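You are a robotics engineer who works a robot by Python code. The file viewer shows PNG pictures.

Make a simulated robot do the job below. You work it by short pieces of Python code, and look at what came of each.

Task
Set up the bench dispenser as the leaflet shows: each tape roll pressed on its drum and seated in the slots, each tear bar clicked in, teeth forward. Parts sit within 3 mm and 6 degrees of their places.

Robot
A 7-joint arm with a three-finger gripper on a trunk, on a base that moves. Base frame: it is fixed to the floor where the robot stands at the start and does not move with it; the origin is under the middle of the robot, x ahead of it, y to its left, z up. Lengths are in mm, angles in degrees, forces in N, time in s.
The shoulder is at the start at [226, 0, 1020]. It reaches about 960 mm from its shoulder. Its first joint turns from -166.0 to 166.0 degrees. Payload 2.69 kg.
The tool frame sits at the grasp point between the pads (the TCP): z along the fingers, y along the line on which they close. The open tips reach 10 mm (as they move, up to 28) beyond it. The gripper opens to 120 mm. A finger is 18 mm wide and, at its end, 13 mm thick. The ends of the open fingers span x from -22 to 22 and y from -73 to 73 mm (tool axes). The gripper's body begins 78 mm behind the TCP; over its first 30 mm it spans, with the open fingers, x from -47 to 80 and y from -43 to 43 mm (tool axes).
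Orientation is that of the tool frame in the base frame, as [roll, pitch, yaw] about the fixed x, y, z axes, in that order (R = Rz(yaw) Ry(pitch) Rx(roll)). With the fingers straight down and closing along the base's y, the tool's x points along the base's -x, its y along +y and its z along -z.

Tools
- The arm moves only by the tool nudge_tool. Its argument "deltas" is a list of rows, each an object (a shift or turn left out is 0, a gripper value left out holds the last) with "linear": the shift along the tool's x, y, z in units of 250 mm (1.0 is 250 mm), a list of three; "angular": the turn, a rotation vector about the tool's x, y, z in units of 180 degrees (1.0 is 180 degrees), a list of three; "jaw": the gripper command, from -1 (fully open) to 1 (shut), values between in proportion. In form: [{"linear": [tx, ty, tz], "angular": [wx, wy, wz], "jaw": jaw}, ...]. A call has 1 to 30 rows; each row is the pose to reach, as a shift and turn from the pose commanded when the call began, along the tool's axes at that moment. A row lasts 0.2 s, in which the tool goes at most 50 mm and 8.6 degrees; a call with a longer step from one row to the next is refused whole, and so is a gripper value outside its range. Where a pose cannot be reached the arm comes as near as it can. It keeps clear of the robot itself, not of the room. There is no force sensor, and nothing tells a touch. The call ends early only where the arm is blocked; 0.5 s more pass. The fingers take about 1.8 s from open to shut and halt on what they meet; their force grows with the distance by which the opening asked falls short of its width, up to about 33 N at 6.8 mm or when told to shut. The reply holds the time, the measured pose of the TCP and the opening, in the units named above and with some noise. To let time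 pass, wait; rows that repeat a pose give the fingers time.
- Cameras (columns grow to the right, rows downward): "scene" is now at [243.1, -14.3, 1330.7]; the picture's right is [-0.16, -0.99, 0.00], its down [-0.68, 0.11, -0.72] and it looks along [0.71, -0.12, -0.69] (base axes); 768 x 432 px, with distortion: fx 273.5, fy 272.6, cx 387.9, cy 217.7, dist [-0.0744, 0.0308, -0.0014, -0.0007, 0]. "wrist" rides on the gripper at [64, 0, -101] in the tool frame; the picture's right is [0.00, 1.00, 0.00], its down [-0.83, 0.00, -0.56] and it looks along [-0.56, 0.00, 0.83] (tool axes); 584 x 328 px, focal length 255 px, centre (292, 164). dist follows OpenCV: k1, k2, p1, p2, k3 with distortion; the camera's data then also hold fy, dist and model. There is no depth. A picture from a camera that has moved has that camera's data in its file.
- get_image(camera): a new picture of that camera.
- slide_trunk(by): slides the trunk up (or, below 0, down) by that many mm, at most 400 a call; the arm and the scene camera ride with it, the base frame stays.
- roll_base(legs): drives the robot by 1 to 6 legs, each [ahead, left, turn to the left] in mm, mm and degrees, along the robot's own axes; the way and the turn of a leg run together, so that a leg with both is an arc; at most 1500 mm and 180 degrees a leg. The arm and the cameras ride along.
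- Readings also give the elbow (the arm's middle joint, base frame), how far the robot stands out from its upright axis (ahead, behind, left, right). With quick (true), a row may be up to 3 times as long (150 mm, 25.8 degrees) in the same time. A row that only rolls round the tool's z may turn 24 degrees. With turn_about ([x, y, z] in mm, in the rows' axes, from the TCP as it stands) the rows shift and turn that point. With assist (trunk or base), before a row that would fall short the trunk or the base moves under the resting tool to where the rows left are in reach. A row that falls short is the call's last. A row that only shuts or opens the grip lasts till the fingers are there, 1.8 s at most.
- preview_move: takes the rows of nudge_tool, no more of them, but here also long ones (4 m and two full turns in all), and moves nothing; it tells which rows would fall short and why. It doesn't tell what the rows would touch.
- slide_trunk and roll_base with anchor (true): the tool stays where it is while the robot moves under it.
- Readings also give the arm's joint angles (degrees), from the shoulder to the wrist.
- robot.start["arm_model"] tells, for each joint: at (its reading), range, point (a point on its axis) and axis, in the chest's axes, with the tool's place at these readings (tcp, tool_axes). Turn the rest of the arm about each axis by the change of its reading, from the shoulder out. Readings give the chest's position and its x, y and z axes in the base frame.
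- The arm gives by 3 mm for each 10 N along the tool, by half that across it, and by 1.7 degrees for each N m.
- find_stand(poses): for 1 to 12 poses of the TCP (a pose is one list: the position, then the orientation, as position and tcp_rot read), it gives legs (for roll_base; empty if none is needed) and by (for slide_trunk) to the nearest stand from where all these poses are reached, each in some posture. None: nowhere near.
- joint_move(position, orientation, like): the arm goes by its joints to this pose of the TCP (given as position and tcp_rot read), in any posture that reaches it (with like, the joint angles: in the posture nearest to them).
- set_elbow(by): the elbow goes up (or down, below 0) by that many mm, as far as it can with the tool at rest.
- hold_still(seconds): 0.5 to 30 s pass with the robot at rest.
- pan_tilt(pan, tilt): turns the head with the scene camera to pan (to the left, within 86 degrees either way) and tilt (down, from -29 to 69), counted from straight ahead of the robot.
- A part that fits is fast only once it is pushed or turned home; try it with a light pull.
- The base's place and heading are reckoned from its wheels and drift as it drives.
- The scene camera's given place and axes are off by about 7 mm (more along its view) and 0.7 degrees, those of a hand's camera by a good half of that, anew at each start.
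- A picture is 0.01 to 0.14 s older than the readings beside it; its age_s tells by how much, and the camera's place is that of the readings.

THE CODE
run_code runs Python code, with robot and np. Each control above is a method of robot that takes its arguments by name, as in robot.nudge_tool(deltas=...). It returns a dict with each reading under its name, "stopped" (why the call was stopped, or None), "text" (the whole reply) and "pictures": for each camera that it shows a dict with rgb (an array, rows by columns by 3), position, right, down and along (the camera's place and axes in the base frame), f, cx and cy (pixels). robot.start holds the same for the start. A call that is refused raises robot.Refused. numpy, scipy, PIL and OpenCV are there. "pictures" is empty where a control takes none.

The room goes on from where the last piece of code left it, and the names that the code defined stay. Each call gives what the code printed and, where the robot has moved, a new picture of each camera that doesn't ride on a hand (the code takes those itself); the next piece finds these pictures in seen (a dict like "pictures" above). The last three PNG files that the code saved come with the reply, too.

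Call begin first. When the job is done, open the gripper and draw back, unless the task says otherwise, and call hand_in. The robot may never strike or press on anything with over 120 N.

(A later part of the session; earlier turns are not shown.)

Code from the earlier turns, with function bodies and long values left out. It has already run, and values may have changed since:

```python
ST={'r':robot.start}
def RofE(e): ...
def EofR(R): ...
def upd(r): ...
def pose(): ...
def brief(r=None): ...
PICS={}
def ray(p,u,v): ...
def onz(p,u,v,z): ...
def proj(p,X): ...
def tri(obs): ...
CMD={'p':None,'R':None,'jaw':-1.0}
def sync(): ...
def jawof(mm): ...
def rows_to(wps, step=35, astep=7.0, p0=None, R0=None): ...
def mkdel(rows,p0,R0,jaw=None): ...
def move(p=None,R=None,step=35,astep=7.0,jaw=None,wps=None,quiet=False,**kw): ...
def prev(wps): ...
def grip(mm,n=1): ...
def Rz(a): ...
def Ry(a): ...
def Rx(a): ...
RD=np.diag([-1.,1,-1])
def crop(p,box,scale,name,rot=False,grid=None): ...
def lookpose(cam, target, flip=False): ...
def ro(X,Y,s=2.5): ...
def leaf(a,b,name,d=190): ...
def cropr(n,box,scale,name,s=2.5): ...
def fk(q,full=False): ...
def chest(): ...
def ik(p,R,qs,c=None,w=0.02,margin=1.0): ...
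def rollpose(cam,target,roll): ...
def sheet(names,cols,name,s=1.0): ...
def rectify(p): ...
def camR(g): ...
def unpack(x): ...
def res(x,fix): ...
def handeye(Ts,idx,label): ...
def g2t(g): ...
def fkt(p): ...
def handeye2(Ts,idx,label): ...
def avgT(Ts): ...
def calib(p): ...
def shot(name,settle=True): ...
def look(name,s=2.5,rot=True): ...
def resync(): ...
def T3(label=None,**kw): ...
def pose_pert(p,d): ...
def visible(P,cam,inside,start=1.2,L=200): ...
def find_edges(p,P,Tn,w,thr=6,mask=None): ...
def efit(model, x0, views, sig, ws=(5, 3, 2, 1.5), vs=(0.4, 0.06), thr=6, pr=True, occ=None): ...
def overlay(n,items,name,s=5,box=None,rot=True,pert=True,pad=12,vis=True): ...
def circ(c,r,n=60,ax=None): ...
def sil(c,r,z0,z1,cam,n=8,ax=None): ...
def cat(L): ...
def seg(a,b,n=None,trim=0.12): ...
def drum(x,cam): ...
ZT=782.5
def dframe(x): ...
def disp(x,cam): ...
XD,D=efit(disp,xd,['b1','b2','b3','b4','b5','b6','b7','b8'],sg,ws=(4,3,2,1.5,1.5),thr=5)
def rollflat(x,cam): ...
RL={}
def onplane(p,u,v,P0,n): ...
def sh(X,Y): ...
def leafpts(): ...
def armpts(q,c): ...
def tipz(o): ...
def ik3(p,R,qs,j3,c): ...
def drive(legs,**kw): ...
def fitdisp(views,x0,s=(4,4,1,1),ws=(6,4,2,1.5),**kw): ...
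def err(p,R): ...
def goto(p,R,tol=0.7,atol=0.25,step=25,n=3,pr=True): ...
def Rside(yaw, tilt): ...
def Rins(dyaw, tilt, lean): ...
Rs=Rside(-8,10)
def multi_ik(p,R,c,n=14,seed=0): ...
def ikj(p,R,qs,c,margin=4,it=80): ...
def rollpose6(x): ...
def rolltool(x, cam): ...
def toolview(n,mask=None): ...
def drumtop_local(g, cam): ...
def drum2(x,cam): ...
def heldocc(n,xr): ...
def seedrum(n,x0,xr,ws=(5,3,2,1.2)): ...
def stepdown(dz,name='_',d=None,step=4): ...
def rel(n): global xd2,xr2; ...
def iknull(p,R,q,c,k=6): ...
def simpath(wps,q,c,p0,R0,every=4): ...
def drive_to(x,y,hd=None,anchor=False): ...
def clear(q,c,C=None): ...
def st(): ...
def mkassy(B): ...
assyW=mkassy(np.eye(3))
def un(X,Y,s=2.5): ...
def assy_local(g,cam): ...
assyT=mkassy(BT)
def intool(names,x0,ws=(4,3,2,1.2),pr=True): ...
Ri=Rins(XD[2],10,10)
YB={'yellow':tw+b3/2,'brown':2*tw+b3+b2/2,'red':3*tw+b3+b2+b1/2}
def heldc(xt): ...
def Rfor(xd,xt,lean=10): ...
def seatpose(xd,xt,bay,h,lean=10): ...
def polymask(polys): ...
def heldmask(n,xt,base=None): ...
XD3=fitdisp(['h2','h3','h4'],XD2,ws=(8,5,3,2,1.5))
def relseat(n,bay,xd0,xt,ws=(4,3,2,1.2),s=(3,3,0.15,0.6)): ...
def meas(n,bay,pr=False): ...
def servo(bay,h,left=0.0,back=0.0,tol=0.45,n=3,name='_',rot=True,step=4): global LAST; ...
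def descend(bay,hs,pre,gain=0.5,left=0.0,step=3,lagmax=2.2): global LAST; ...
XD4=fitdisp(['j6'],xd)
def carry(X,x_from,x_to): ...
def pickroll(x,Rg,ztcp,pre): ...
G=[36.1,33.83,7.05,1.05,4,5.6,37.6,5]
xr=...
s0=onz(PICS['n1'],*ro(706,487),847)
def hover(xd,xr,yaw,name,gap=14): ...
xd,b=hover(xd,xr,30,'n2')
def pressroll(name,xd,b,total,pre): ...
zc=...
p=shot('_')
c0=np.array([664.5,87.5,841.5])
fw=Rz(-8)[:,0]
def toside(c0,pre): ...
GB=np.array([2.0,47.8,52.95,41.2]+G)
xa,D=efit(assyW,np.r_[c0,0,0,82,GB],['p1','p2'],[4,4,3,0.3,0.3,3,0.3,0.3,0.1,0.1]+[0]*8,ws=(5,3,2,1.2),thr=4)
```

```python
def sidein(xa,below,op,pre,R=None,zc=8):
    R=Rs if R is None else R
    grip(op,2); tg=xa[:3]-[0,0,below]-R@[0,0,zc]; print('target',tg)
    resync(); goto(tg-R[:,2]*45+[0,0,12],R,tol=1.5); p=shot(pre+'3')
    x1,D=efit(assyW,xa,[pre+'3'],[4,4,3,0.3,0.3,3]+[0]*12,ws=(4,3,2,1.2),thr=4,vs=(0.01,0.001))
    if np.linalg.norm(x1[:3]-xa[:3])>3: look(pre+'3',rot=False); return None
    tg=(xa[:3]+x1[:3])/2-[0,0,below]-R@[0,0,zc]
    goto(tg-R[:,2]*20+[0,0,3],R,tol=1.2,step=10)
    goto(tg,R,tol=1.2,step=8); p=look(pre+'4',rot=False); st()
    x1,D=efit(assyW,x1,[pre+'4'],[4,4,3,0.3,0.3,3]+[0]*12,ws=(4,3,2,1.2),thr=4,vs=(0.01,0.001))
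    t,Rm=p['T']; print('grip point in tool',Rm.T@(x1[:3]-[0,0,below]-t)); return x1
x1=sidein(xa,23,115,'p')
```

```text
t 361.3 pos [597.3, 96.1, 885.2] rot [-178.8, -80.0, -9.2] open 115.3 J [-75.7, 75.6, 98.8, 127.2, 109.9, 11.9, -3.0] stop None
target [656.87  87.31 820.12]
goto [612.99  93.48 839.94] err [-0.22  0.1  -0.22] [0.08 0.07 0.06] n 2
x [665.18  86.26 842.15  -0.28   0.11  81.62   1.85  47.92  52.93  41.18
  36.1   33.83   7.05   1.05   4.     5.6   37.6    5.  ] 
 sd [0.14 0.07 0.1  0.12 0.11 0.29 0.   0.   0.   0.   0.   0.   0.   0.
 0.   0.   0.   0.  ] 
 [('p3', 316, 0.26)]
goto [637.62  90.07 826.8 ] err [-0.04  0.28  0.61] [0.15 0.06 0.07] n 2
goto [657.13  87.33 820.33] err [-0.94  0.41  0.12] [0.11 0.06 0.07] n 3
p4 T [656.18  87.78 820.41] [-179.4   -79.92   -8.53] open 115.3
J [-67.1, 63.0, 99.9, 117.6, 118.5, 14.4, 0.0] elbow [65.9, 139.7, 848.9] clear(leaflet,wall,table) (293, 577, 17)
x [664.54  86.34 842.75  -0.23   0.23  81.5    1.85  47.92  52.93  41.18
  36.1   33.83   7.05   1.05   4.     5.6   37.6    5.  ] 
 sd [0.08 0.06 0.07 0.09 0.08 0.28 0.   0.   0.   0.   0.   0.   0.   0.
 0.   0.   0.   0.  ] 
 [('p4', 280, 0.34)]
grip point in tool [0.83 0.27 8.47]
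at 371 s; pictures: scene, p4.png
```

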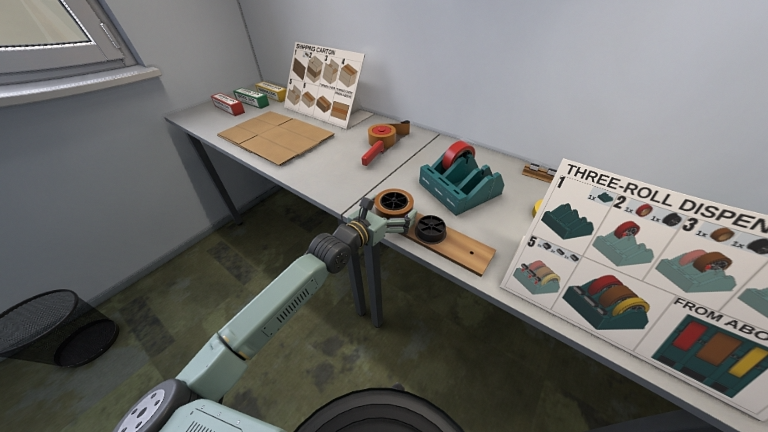

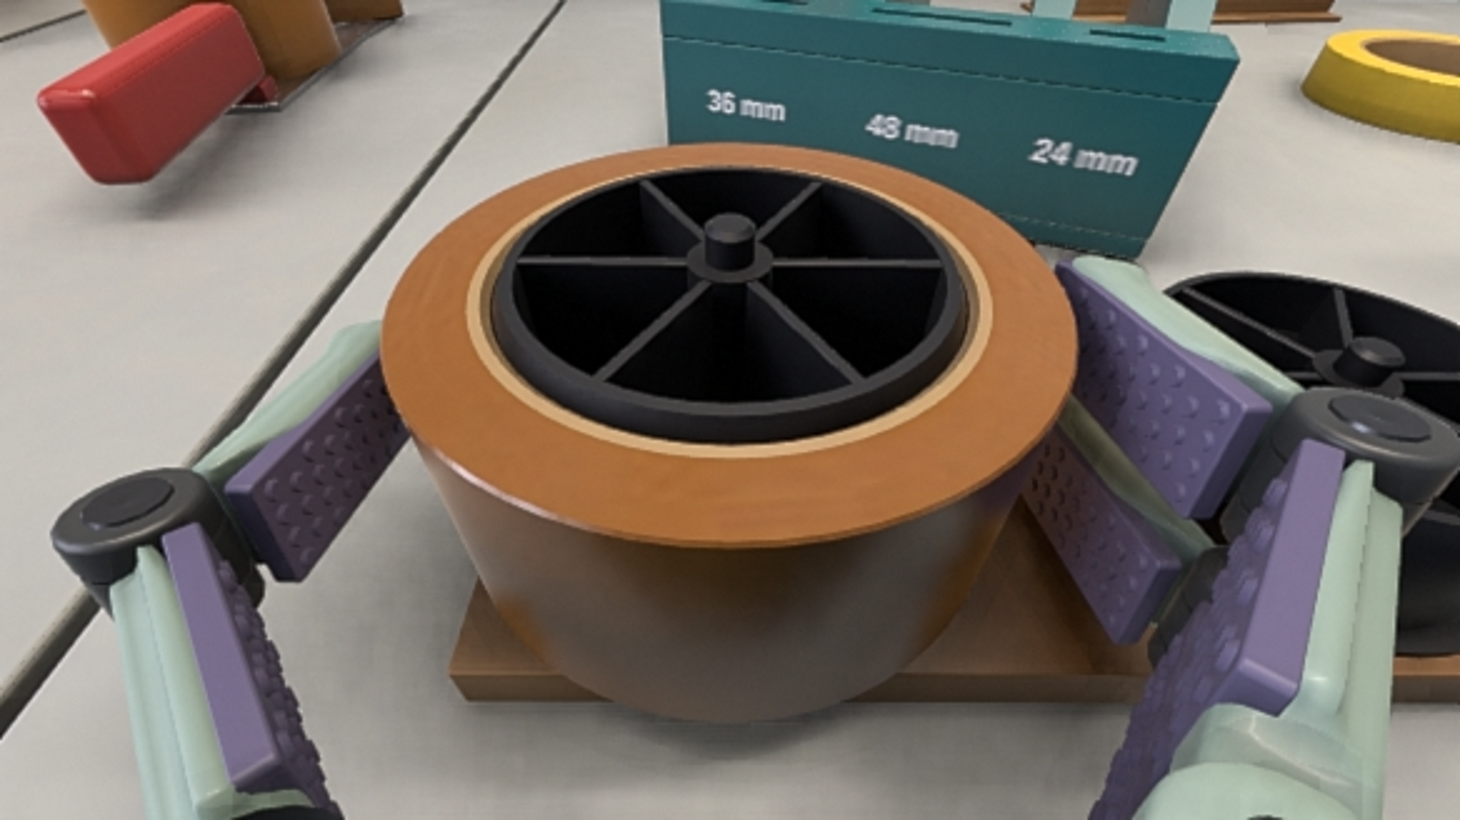

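```python
def liftout(x1,pre):
    grip(0,3); shot(pre+'5')
    resync(); move(CMD['p']+[0,0,12],step=3,quiet=True)
    move(CMD['p']+[0,0,50],step=12); p=shot(pre+'7')
    t,R=PICS[pre+'4']['T']; x0=np.r_[R.T@(x1[:3]-t),x1[3:]]
    intool([pre+'5'],x0); return intool([pre+'7'],x0)
xt=liftout(x1,'p')
resync()
w=[(c0-fw*70+[0,0,100],Rside(-8,30)),(c0-fw*90+[0,0,135],Rside(-8,60)),(np.array([560,60,1000.]),Ri)]
prev(w); move(wps=w,step=25,astep=5); st()
drive_to(-15,-324,0,anchor=True); st()
drive_to(0,-100,anchor=True); st()
move([560,10,1020],Ri); resync()
drive_to(230,-100); st()
upd(robot.pan_tilt(pan=5,tilt=45))
move(*seatpose(XD3,xt,'brown',200)); look('q1'); st(); intool(['q1'],xt)
```

```text
t 372.2 pos [655.4, 86.8, 818.1] rot [-178.8, -79.9, -9.1] open 105.7 J [-67.1, 63.0, 100.0, 117.5, 118.5, 14.3, 0.1] stop None
t 375.7 pos [656.7, 85.2, 882.1] rot [-178.9, -79.8, -9.1] open 105.7 J [-65.8, 65.4, 92.0, 121.5, 118.3, 21.3, -5.8] stop None
['p5'] drum top in tool [24.38 -0.35  4.29] tilt [-0.4  -0.22] spoke 81.8
['p7'] drum top in tool [24.36 -0.36  4.34] tilt [-0.4  -0.26] spoke 81.9
every row is in reach
t 384.6 pos [558.7, 60.8, 999.5] rot [169.7, 9.8, -122.7] open 105.7 J [-34.8, 113.0, 76.1, 102.3, 75.3, 106.9, 96.0] stop None
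J [-34.8, 113.0, 76.1, 102.3, 75.3, 106.9, 96.0] elbow [244.3, 143.0, 1166.5] clear(leaflet,wall,table) (256, 535, 273)
base [-16.3, -328.0, 0.2] None [557.9, 63.7, 999.1] [169.9, 9.6, -122.5]
J [-93.0, 105.7, 72.6, 95.8, 85.8, 109.6, 118.4] elbow [222.4, 17.0, 1124.4] clear(leaflet,wall,table) (259, 537, 272)
base [0.1, -102.6, 0.0] None [556.5, 63.0, 999.2] [169.9, 9.6, -122.5]
J [-84.1, 111.2, 66.2, 120.6, 67.5, 109.5, 80.6] elbow [290.7, 225.8, 1159.9] clear(leaflet,wall,table) (259, 539, 274)
t 398.4 pos [560.2, 12.4, 1020.6] rot [169.9, 9.9, -123.0] open 105.7 J [-78.0, 115.3, 64.5, 119.9, 62.3, 109.7, 74.0] stop None
base [231.1, -95.6, -0.1] None [790.5, 14.5, 1020.5] [169.9, 10.0, -123.3]
J [-77.9, 115.2, 64.6, 119.7, 62.3, 109.7, 74.0] elbow [551.6, 210.2, 1182.9] clear(leaflet,wall,table) (153, 300, 193)
t 403.9 pos [898.4, -61.8, 989.7] rot [170.0, 9.9, -123.1] open 105.7 J [-54.9, 116.4, 79.3, 103.9, 68.0, 105.9, 70.8] stop None
q1 T [897.9  -62.17 990.16] [ 169.81    9.96 -123.05] open 105.7
J [-54.8, 116.4, 79.4, 103.9, 68.0, 106.0, 70.9] elbow [666.2, 147.6, 1181.8] clear(leaflet,wall,table) (137, 183, 193)
['q1'] drum top in tool [24.48 -0.32  4.62] tilt [-0.26  0.14] spoke 82.2
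at 404 s; pictures: scene, q1.png
```

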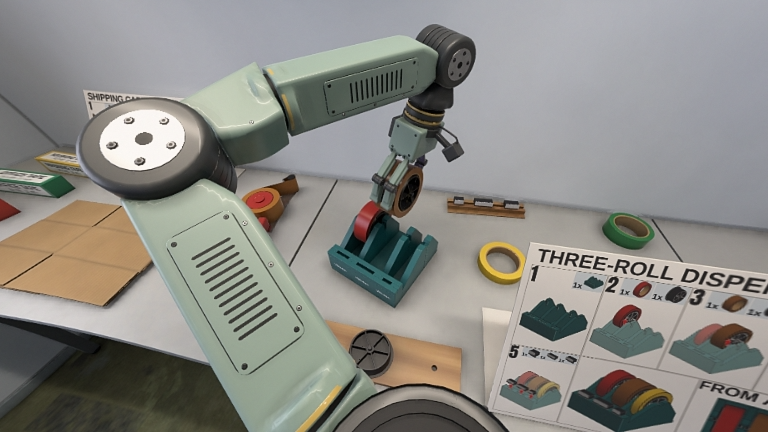

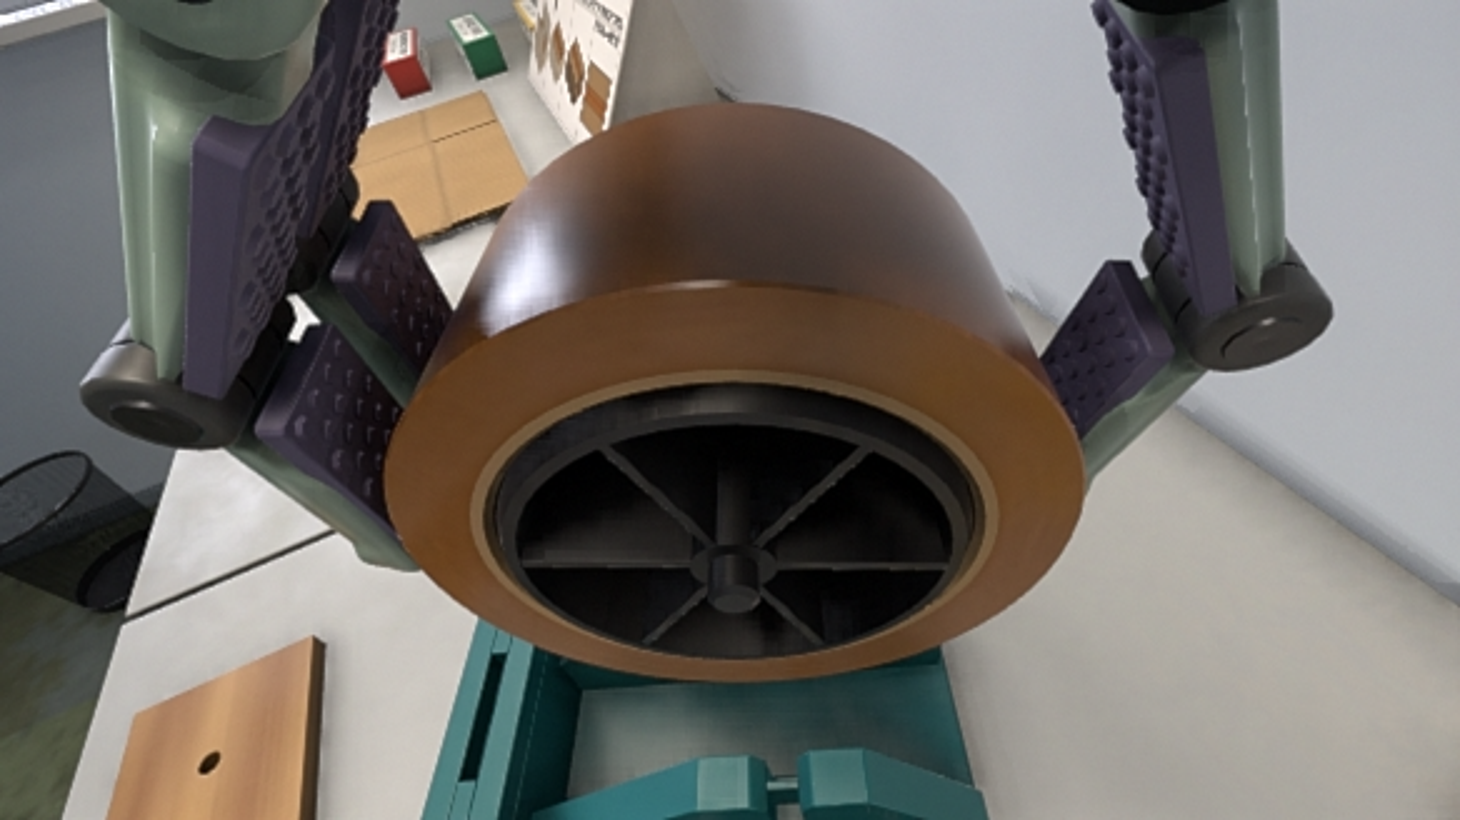

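```python
O,Rd=dframe(XD3); resync()
R0=CMD['R'].copy()
move(O+Rd@[100,60,205],R0@Ry(10)); look('q2'); st()
xtf,_=efit(assyT,xt,[toolview(n) for n in ['p7','q1','q2']],[3,3,3,2,2,3, .5,.5,0,.5,0,.5,.5,.2,.3,.5,0,0],ws=(3,2,1.2),thr=4,vs=(0.01,0.001))
for n in ['q1','q2']: heldmask(n,xtf)
XD3=fitdisp(['q1','q2'],XD3,ws=(8,5,3,2,1.5),s=(5,5,1,0.6))
xt=xtf
resync(); goto(*seatpose(XD3,xt,'brown',153),tol=1.2); look('q3'); st()
xd5,e=relseat('q3','brown',XD3,xt)
overlay('q3',[(disp,xd5)],'c1',s=4)
```

```text
t 406.3 pos [860.2, -69.5, 986.0] rot [170.0, 0.3, -121.3] open 105.7 J [-59.4, 112.9, 75.6, 107.0, 60.4, 105.5, 68.6] stop None
q2 T [860.49 -69.16 986.52] [ 169.98    0.18 -121.18] open 105.7
J [-59.4, 112.9, 75.6, 107.0, 60.3, 105.5, 68.6] elbow [649.9, 169.3, 1164.3] clear(leaflet,wall,table) (127, 202, 193)
x [24.48 -0.34  4.28 -0.34 -0.17 81.87  1.89 47.61 52.93 40.87 36.1  33.68
  7.08  0.96  4.06  5.73 37.6   5.  ] 
 sd [0.04 0.03 0.05 0.05 0.05 0.11 0.05 0.19 0.   0.05 0.   0.07 0.2  0.04
 0.1  0.13 0.   0.  ] 
 [('t_p7', 316, 0.29), ('t_q1', 307, 0.24), ('t_q2', 310, 0.27)]
disp [744.22 -62.63 -30.39 781.36] D [[-0.19, -0.16, 0.03, 0.02, 0.01, 0.0], [0.19, 0.13, 0.02, -0.02, -0.01, -0.0]]
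goto [894.87 -55.33 942.82] err [0.83 0.47 0.17] [ 0.08 -0.13  0.14] n 1
q3 T [895.7  -54.89 942.99] [ 169.91   10.11 -122.34] open 105.7
J [-55.9, 112.9, 82.9, 107.9, 71.9, 102.3, 68.8] elbow [667.1, 158.8, 1157.9] clear(leaflet,wall,table) (134, 185, 193)
q3 disp [743.93 -62.98 -30.39 781.82] | back,left,height [  0.57   1.26 152.71] axis err back,up deg [ 0.14 -0.1 ]
at 409 s; pictures: scene, q2.png, q3.png, c1.png
```

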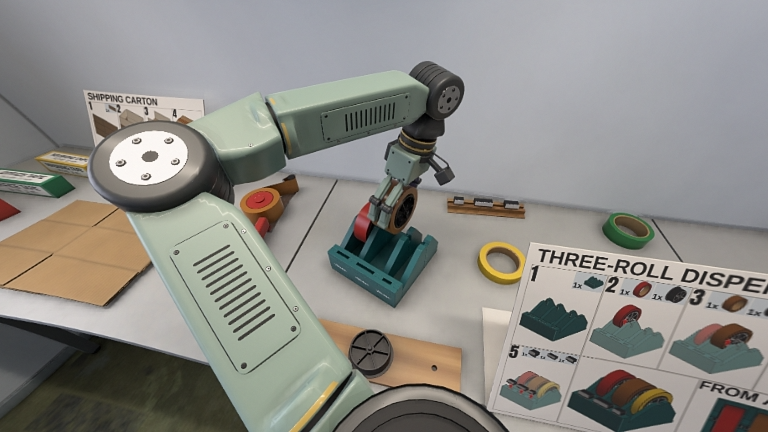

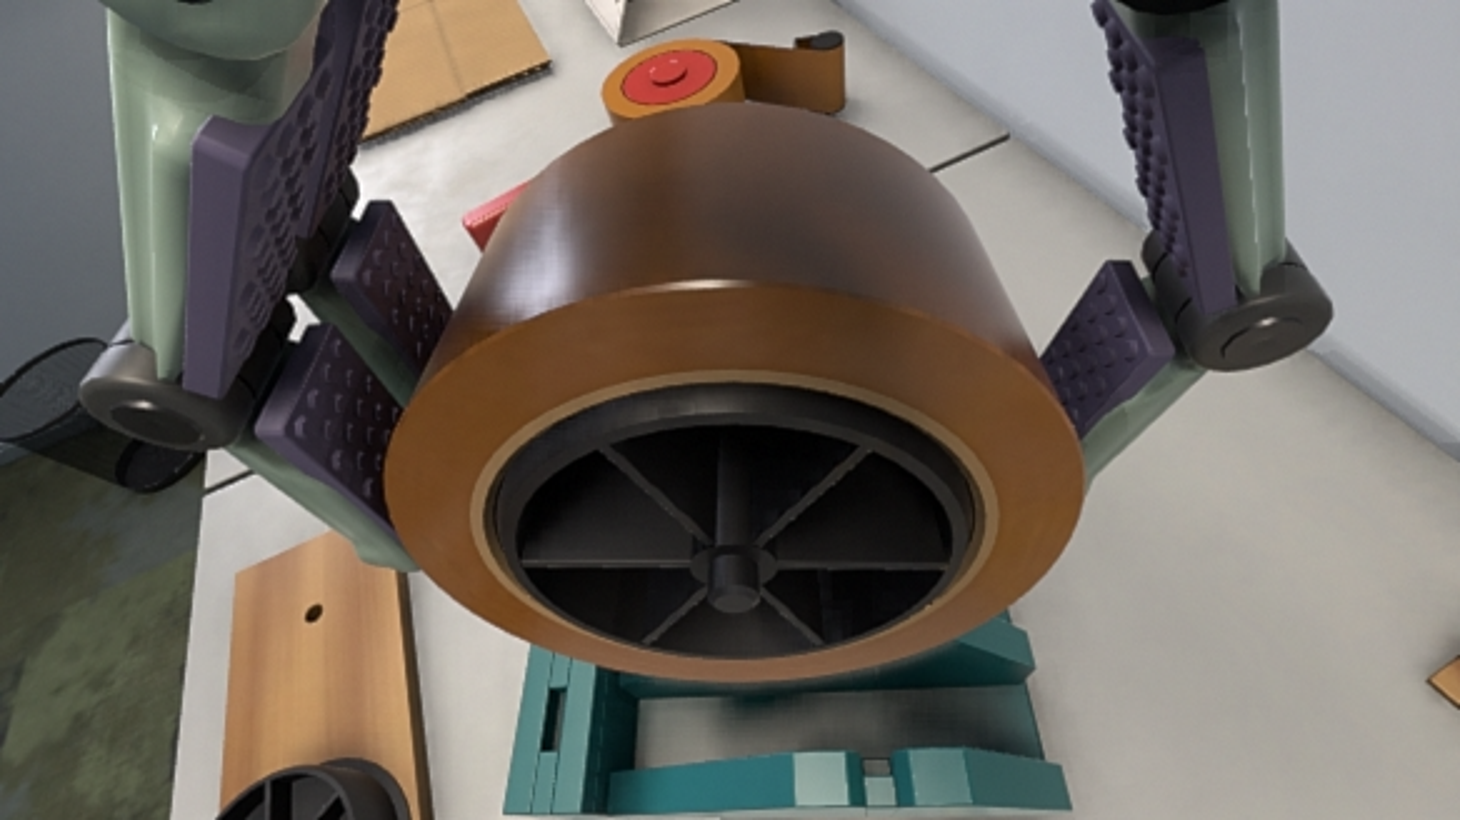

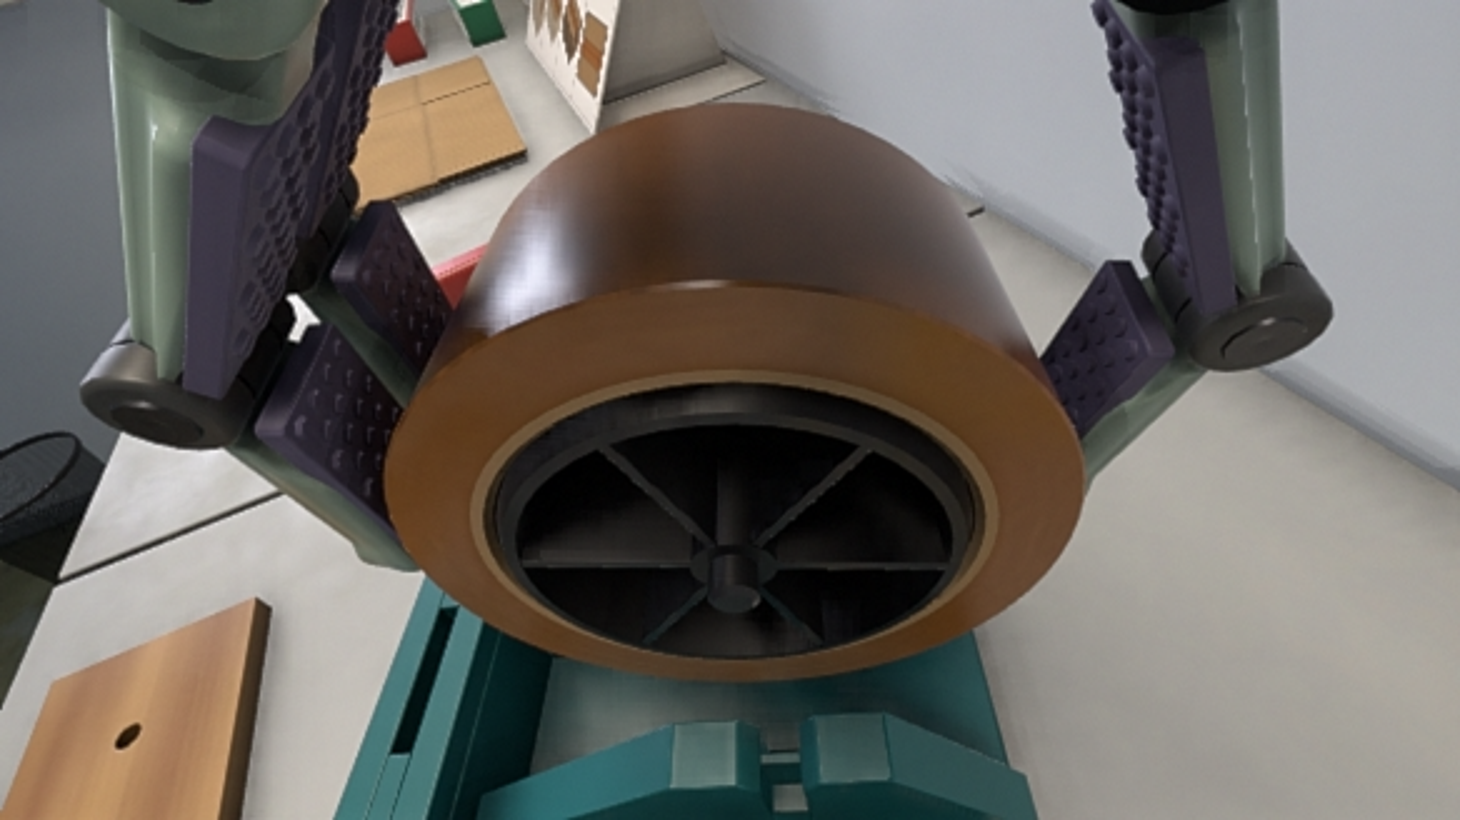

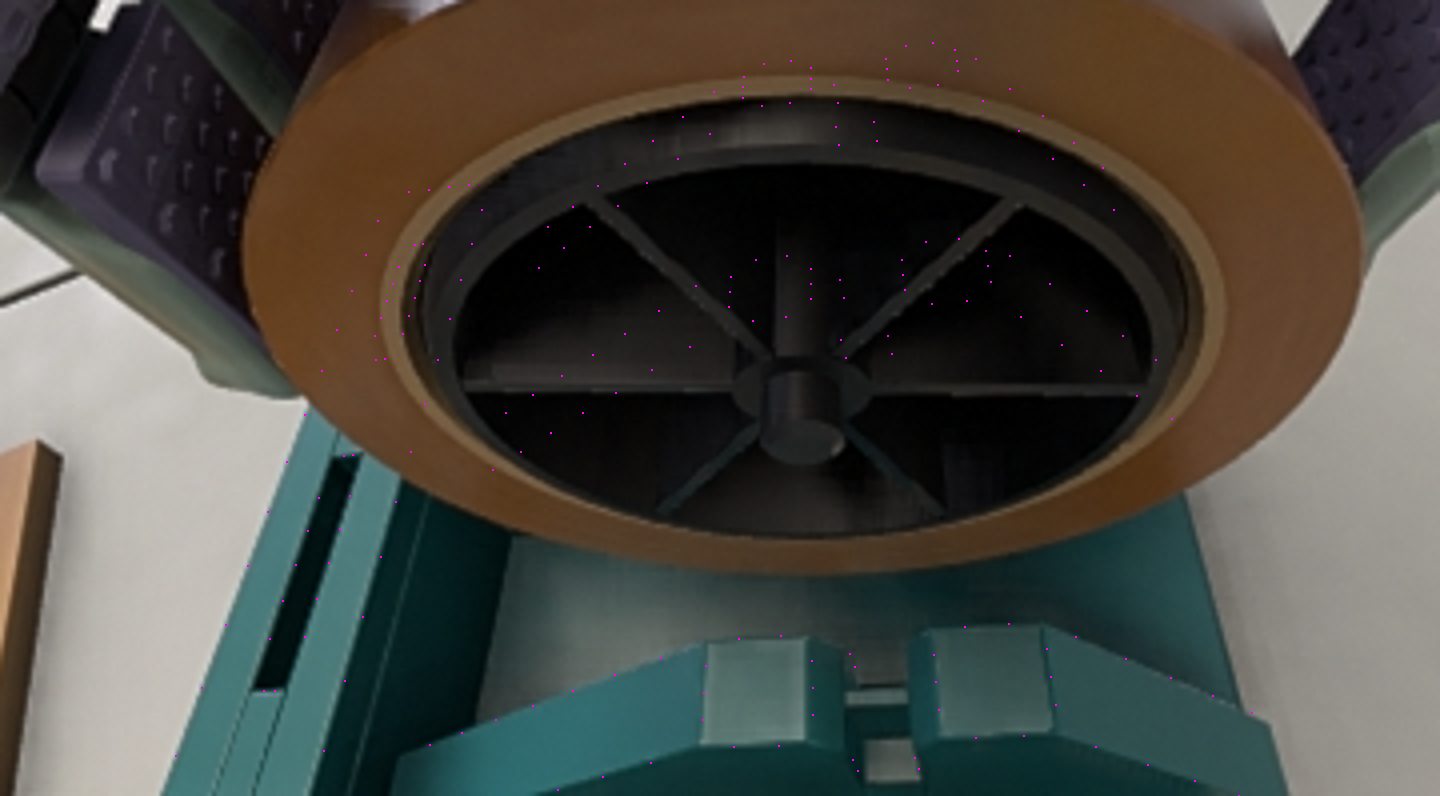

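```python
xt[7]=48.0
LAST=meas('_','brown')
ok=servo('brown',145,n=2,tol=0.7) and servo('brown',137,n=4,tol=0.4,name='i1')
if ok: nn=descend('brown',[129,121,108,97,90,82,76],'j',left=-0.1)
```

```text
want 145 got [ -1.63  -1.33 145.29] [ 0.14 -0.13] disp [743.97 -62.52 -30.42 781.46] meas-cmd [-1.72 -1.01 -0.09]
  want 145 got [ -0.73  -0.65 145.37] [ 0.15 -0.2 ] disp [744.09 -62.62 -30.42 781.82] meas-cmd [-2.29 -1.69  0.63]
  want 137 got [  0.42  -0.81 136.56] [ 0.12 -0.17] disp [744.08 -62.49 -30.39 781.39] meas-cmd [-2.01 -2.32 -0.23]
  want 137 got [ -0.59   0.63 136.42] [ 0.16 -0.15] disp [744.37 -62.47 -30.43 781.37] meas-cmd [-2.29 -1.61 -0.83]
  want 137 got [ -0.55   0.62 136.42] [ 0.15 -0.15] disp [744.34 -62.45 -30.42 781.41] meas-cmd [-2.88 -0.98 -1.38]
  want 137 got [  0.88  -0.21 138.42] [ 0.15 -0.2 ] disp [743.95 -62.01 -30.4  781.76] meas-cmd [-2.58 -0.97  0.39]
  want 129 got [  1.02  -0.08 127.92] [ 0.13 -0.12] disp [744.13 -62.39 -30.38 781.45] meas-cmd [-1.68 -1.06 -1.  ]
  want 121 got [  0.45   0.96 119.88] [ 0.17 -0.15] disp [743.7  -62.6  -30.4  781.69] meas-cmd [-1.97 -0.46 -0.8 ]
  want 108 got [ -0.61  -0.87 106.95] [ 0.12 -0.15] disp [744.15 -62.95 -30.4  781.41] meas-cmd [-2.26 -1.82 -1.01]
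  want 97 got [-0.52  0.07 95.41] [ 0.12 -0.14] disp [743.78 -62.19 -30.39 781.39] meas-cmd [-3.19 -0.79 -1.57]
  want 90 got [-1.17 -0.4  89.31] [ 0.16 -0.17] disp [743.65 -62.54 -30.39 781.26] meas-cmd [-4.03 -1.54 -0.81]
  want 82 got [ 0.52  0.67 81.2 ] [ 0.14 -0.2 ] disp [743.8  -62.28 -30.37 781.32] meas-cmd [-2.95 -0.27 -0.85]
  want 76 got [ 0.6  -0.53 75.2 ] [ 0.1  -0.17] disp [744.05 -62.16 -30.35 781.47] meas-cmd [-2.5  -0.84 -0.7 ]
at 427 s; pictures: scene, c1.png
```

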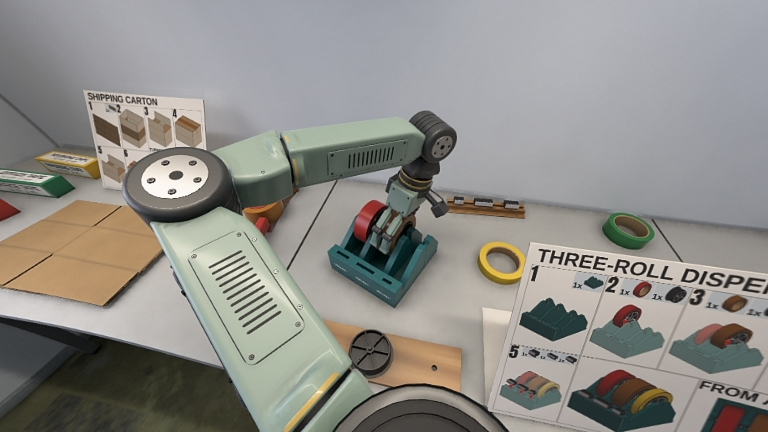

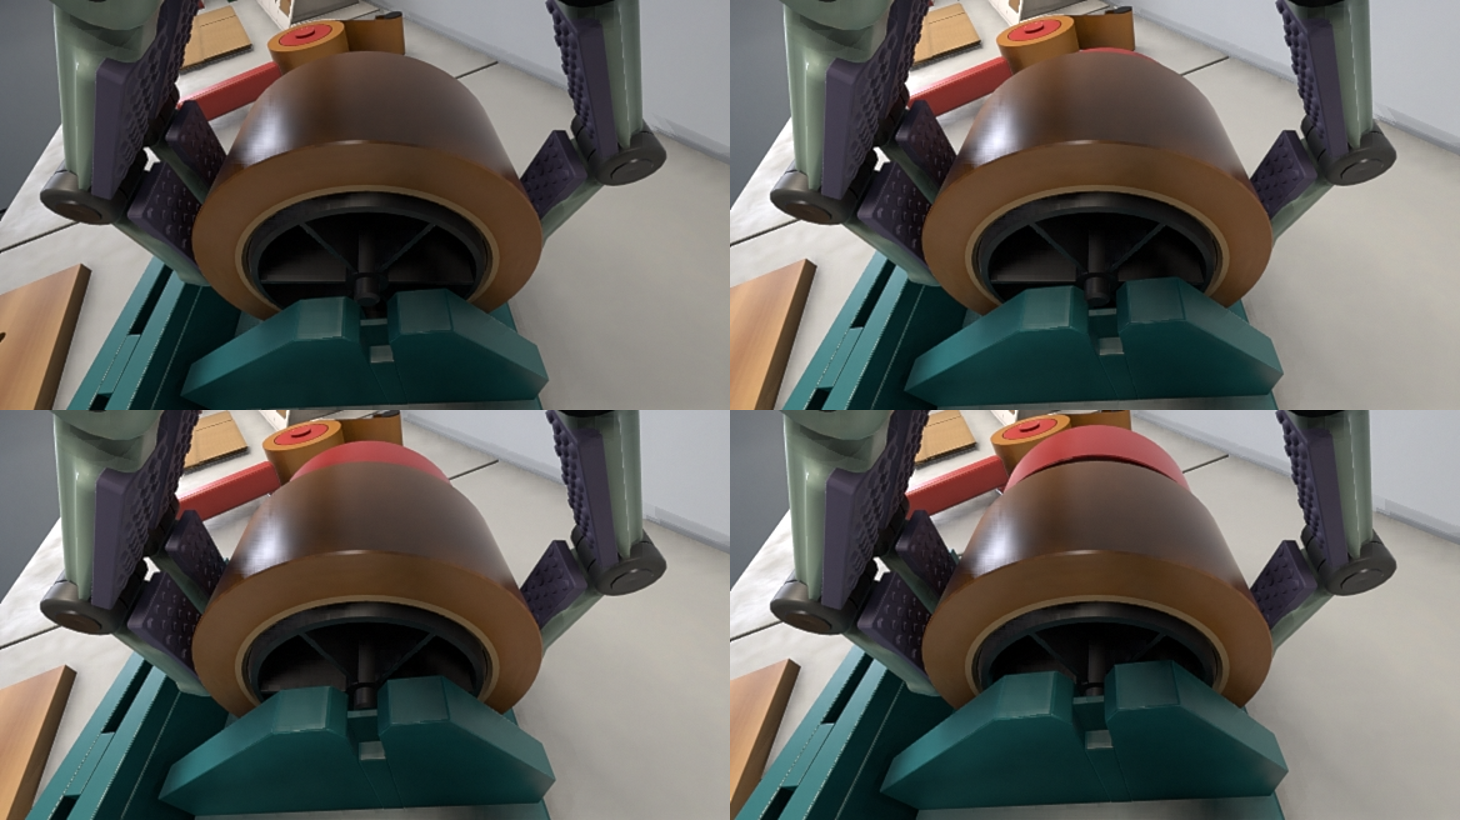

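```python
def finishseat(bay,pre):
    global XD4
    nn=descend(bay,[72.5,70,67.5,65.5],pre,gain=0.3,step=1.5,lagmax=4.5)
    intool([nn[-1]],xt,ws=(2,1.2))
    e,a,xd=LAST
    if abs(e[2]-70.8)>1.0: print('not seated?'); return
    O,Rd=dframe(xd)
    move(CMD['p']+[0,0,4],step=2,quiet=True)
    grip(120,2)
    move(CMD['p']-CMD['R'][:,2]*75,step=10)
    resync(); move(O+Rd@[125,YB[bay]-40,185],Rins(xd[2],0,0)); look(pre+'end'); st()
    XD4=fitdisp([pre+'end'],xd)
finishseat('brown','r')
```

```text
want 72.5 got [ 0.46 -0.23 72.93] [ 0.14 -0.15] disp [743.65 -62.53 -30.38 781.05] meas-cmd [-2.58 -1.26 -0.68]
  want 70 got [-0.12 -0.38 70.76] [0.14 0.03] disp [744.   -62.64 -30.37 781.2 ] meas-cmd [-2.67 -1.36 -0.2 ]
  want 67.5 got [-0.14 -0.55 70.81] [ 0.2  -0.05] disp [744.08 -62.79 -30.36 781.31] meas-cmd [-2.61 -1.73  2.46]
  want 65.5 got [-0.01 -0.61 70.76] [ 0.16 -0.07] disp [744.06 -62.66 -30.37 781.18] meas-cmd [-2.58 -1.87  4.27]
lag
['r3'] drum top in tool [24.61 -0.3   4.12] tilt [-0.26 -0.28] spoke 81.5
t 433.8 pos [893.8, -55.2, 858.6] rot [169.9, 10.0, -122.3] open 120.0 J [-55.1, 107.2, 90.9, 112.4, 79.3, 96.1, 65.3] stop None
t 435.8 pos [900.5, -73.7, 933.3] rot [169.9, 10.0, -122.3] open 120.0 J [-53.0, 112.4, 84.2, 107.5, 72.2, 101.8, 66.6] stop None
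t 437.4 pos [872.8, -88.9, 966.3] rot [-179.9, 0.2, -120.7] open 120.0 J [-61.9, 109.2, 73.6, 112.7, 66.2, 96.8, 65.5] stop None
rend T [873.9  -87.11 966.53] [-179.96    0.26 -120.49] open 120.0
J [-61.8, 109.2, 73.7, 112.5, 66.2, 96.9, 65.6] elbow [642.7, 183.3, 1144.9] clear(leaflet,wall,table) (115, 224, 193)
disp [743.66 -63.53 -30.33 781.52] D [[0.0, 0.01, -0.05, 0.01, -0.0, -0.0]]
at 438 s; pictures: scene, c1.png, rend.png
```

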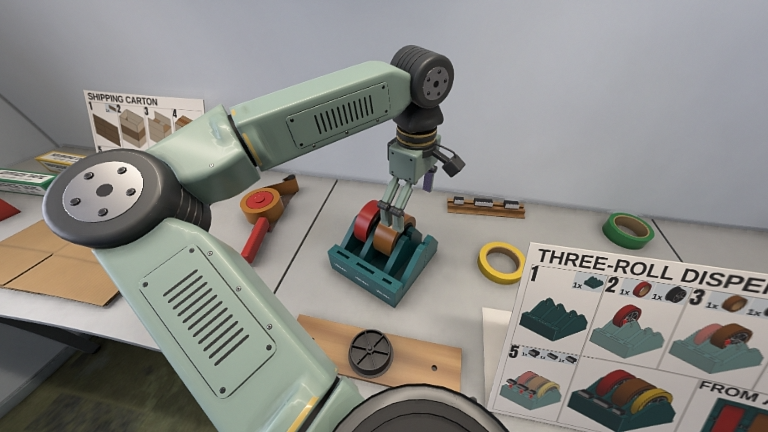

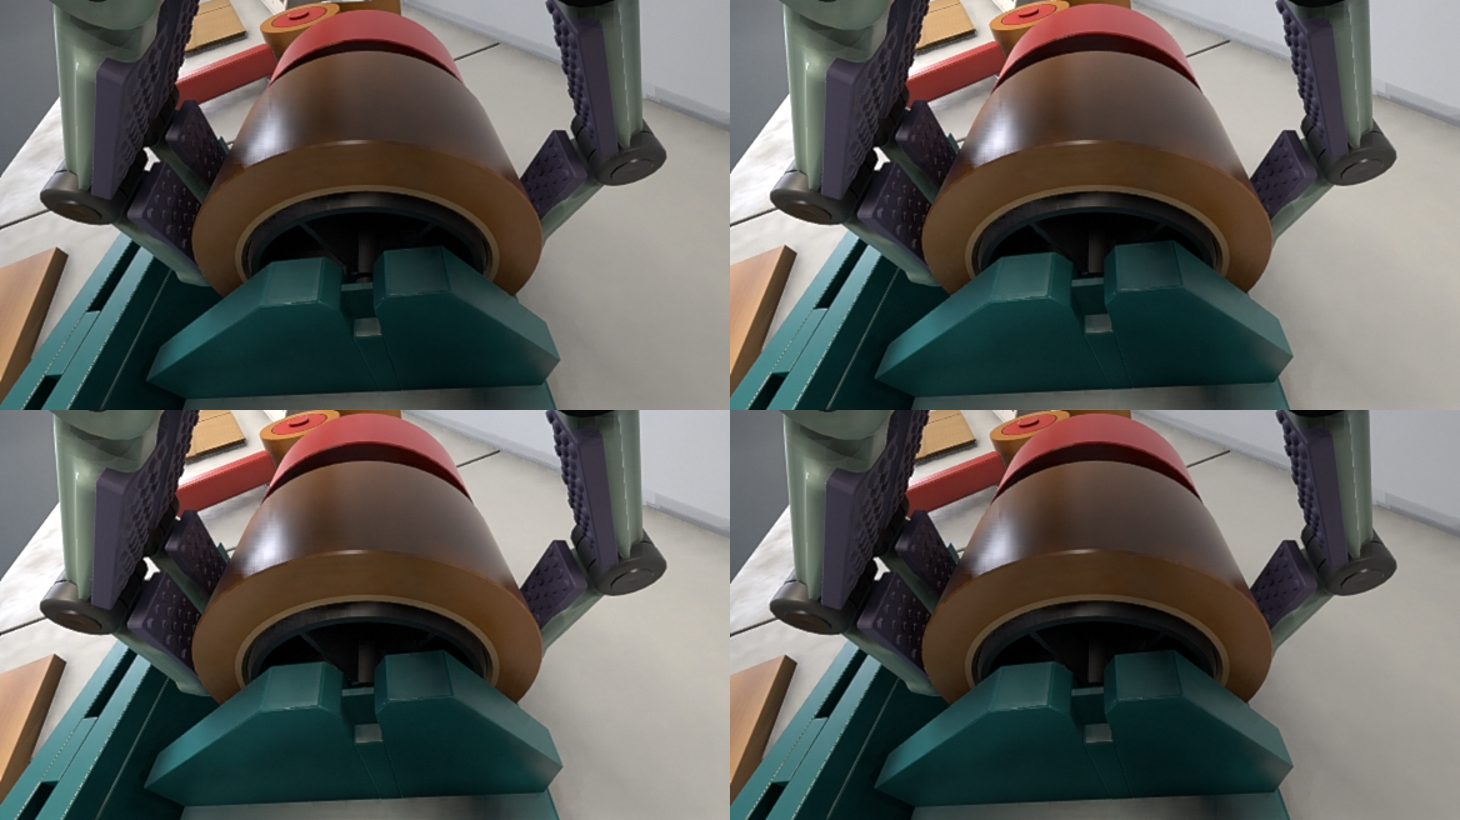

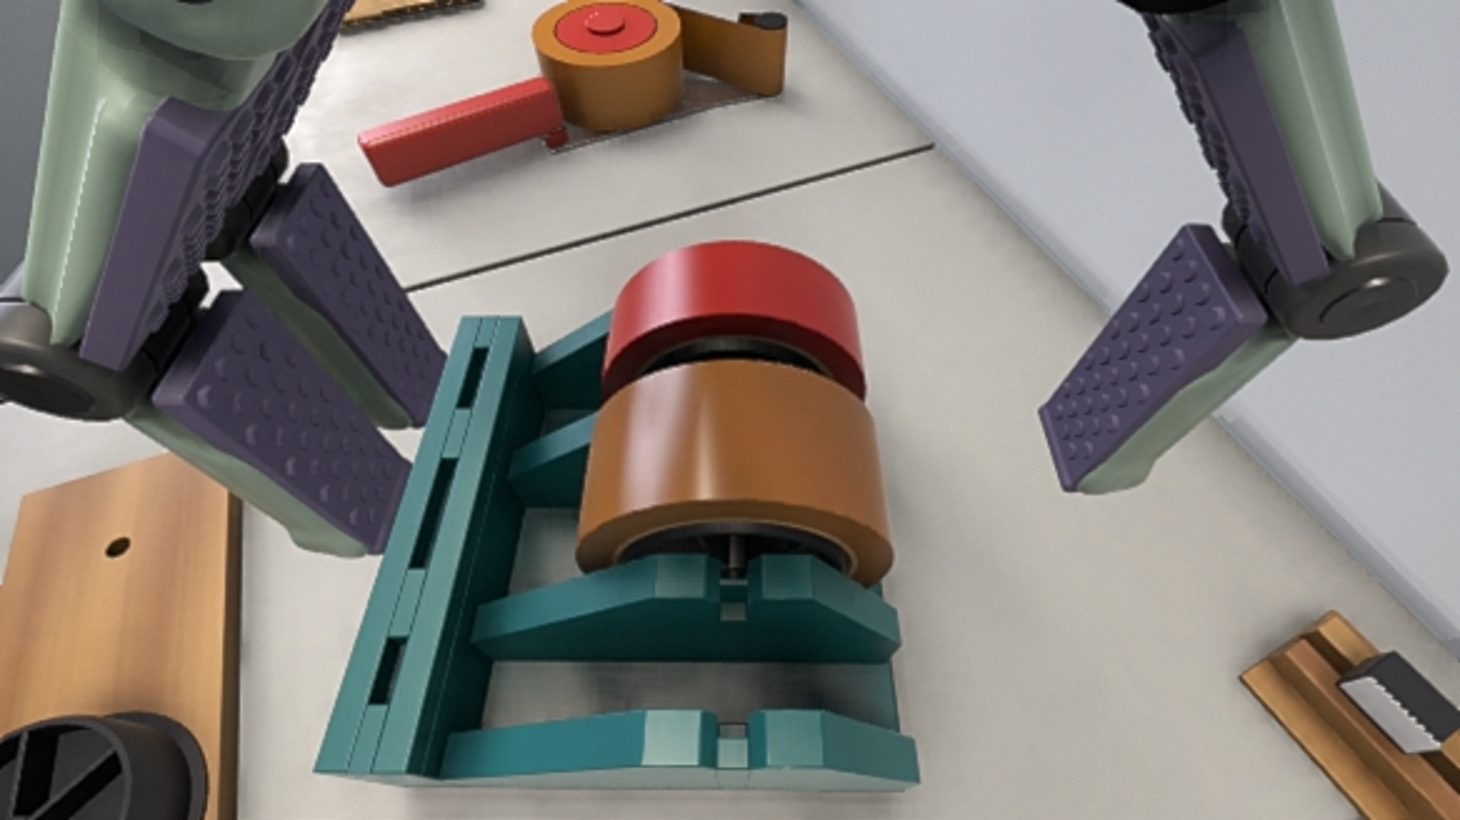

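```python
LP0=leafpts(); LP=np.array([carry(p_,XD,XD4) for p_ in LP0])
cy=carry([RL['yellow'][0],RL['yellow'][1],ZT],XD,XD4); print(cy)
q=np.array(ST['r']['joint angles'])
for yw in (-35,-8,30,60,80):
    qq,e=ikj([cy[0],cy[1],801],Rz(yw)@RD,q,chest()[0]); print(yw,qq.round(),clear(qq,*chest()))
Rg=Rz(65)@RD
resync(); move([cy[0]+5,cy[1]-20,930],Rg); look('s1'); st()
resync(); goto([cy[0],cy[1],860],Rg,tol=2); shot('s2'); st()
xy_,_=efit(rollflat,[cy[0],cy[1],781,23,54.7,38],['s1','s2'],[5,5,1,0.5,1,0.2],ws=(6,4,2,1.5))
```

```text
[ 872.36 -308.87  781.83]
-35 [-28.  93.  90. 110.  87.  89. 133.] (28, 195, 77)
-8 [-28.  96.  91. 110.  85.  87. 106.] (18, 195, 77)
30 [-28. 101.  95. 110.  82.  82.  69.] (34, 195, 77)
60 [-27. 104.  97. 110.  79.  79.  39.] (69, 195, 77)
80 [-27. 106.  99. 110.  77.  76.  20.] (79, 195, 77)
t 440.2 pos [874.1, -331.0, 932.8] rot [179.7, -0.1, -114.7] open 120.0 J [-25.2, 110.9, 84.2, 102.4, 68.0, 90.9, 36.3] stop None
s1 T [ 874.72 -330.43  932.45] [ 179.85   -0.39 -114.72] open 120.0
J [-25.5, 110.8, 84.1, 102.6, 68.1, 90.7, 36.4] elbow [769.7, 15.0, 1149.9] clear(leaflet,wall,table) (103, 188, 192)
goto [ 872.36 -308.87  860.  ] err [ 0.36  0.5  -0.89] [-0.25  0.36  0.3 ] n 3
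J [-28.8, 106.0, 89.8, 108.8, 74.4, 84.9, 35.4] elbow [772.9, 39.8, 1115.4] clear(leaflet,wall,table) (87, 193, 135)
x [ 874.38 -311.3   779.43   22.22   54.74   37.81] 
 sd [0.34 0.39 0.7  0.29 0.2  0.13] 
 [('s1', 176, 0.17), ('s2', 164, 0.17)]
at 445 s; pictures: scene, s1.png
```

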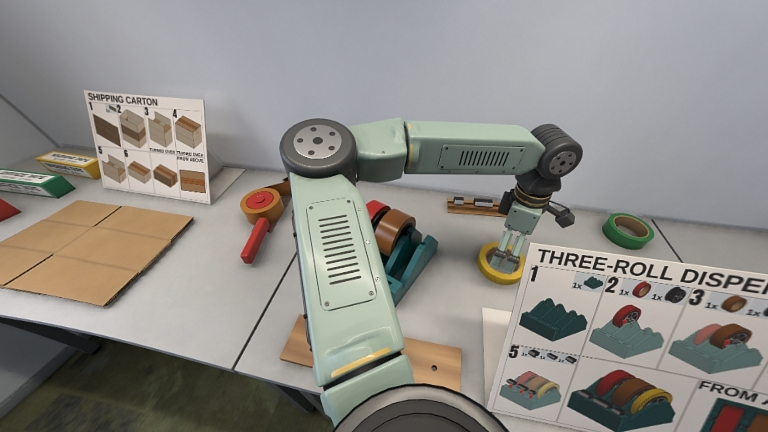

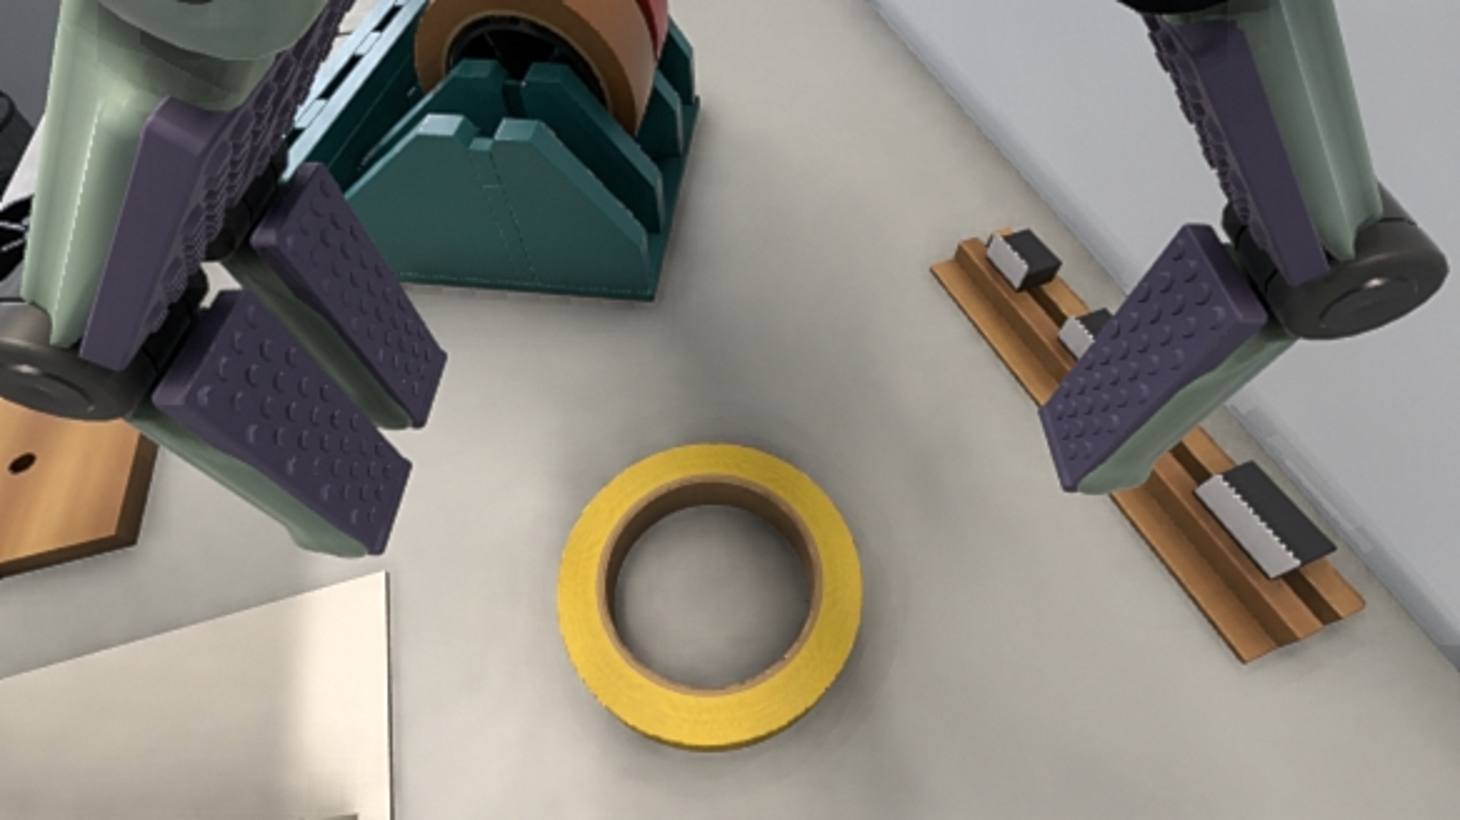

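```python
xy2=pickroll(xy_,Rg,799,'s3'); st()
```

```text
goto [ 874.38 -311.3   819.65] err [-0.44 -0.17  1.03] [-0.21 -0.15 -0.18] n 3
x [ 874.68 -311.94  779.35   22.19   54.8    37.77] 
 sd [0.43 0.45 0.49 0.1  0.16 0.11] 
 [('s3a', 159, 0.18)]
edge share 0.825
goto [ 874.68 -311.94  799.  ] err [-0.38 -0.25 -0.15] [-0.06 -0.05  0.1 ] n 3
s3b T [ 874.29 -312.16  798.85] [-179.93   -0.03 -114.9 ] open 120.0
x [ 874.16 -311.74  778.55   22.17   54.8    37.74] 
 sd [0.43 0.44 0.46 0.1  0.16 0.11] 
 [('s3b', 142, 0.23)]
off [-0.14  0.41]
t 455.3 pos [874.6, -311.5, 797.8] rot [-180.0, -0.1, -115.0] open 109.4 J [-27.2, 102.0, 96.1, 109.6, 80.7, 80.3, 34.0] stop None
s3c T [ 874.69 -311.74  798.15] [-179.95    0.02 -114.88] open 109.4
J [-27.2, 102.0, 96.1, 109.6, 80.7, 80.4, 34.0] elbow [782.8, 33.5, 1088.9] clear(leaflet,wall,table) (79, 192, 73)
at 456 s; pictures: scene, s3b.png, s3c.png
```

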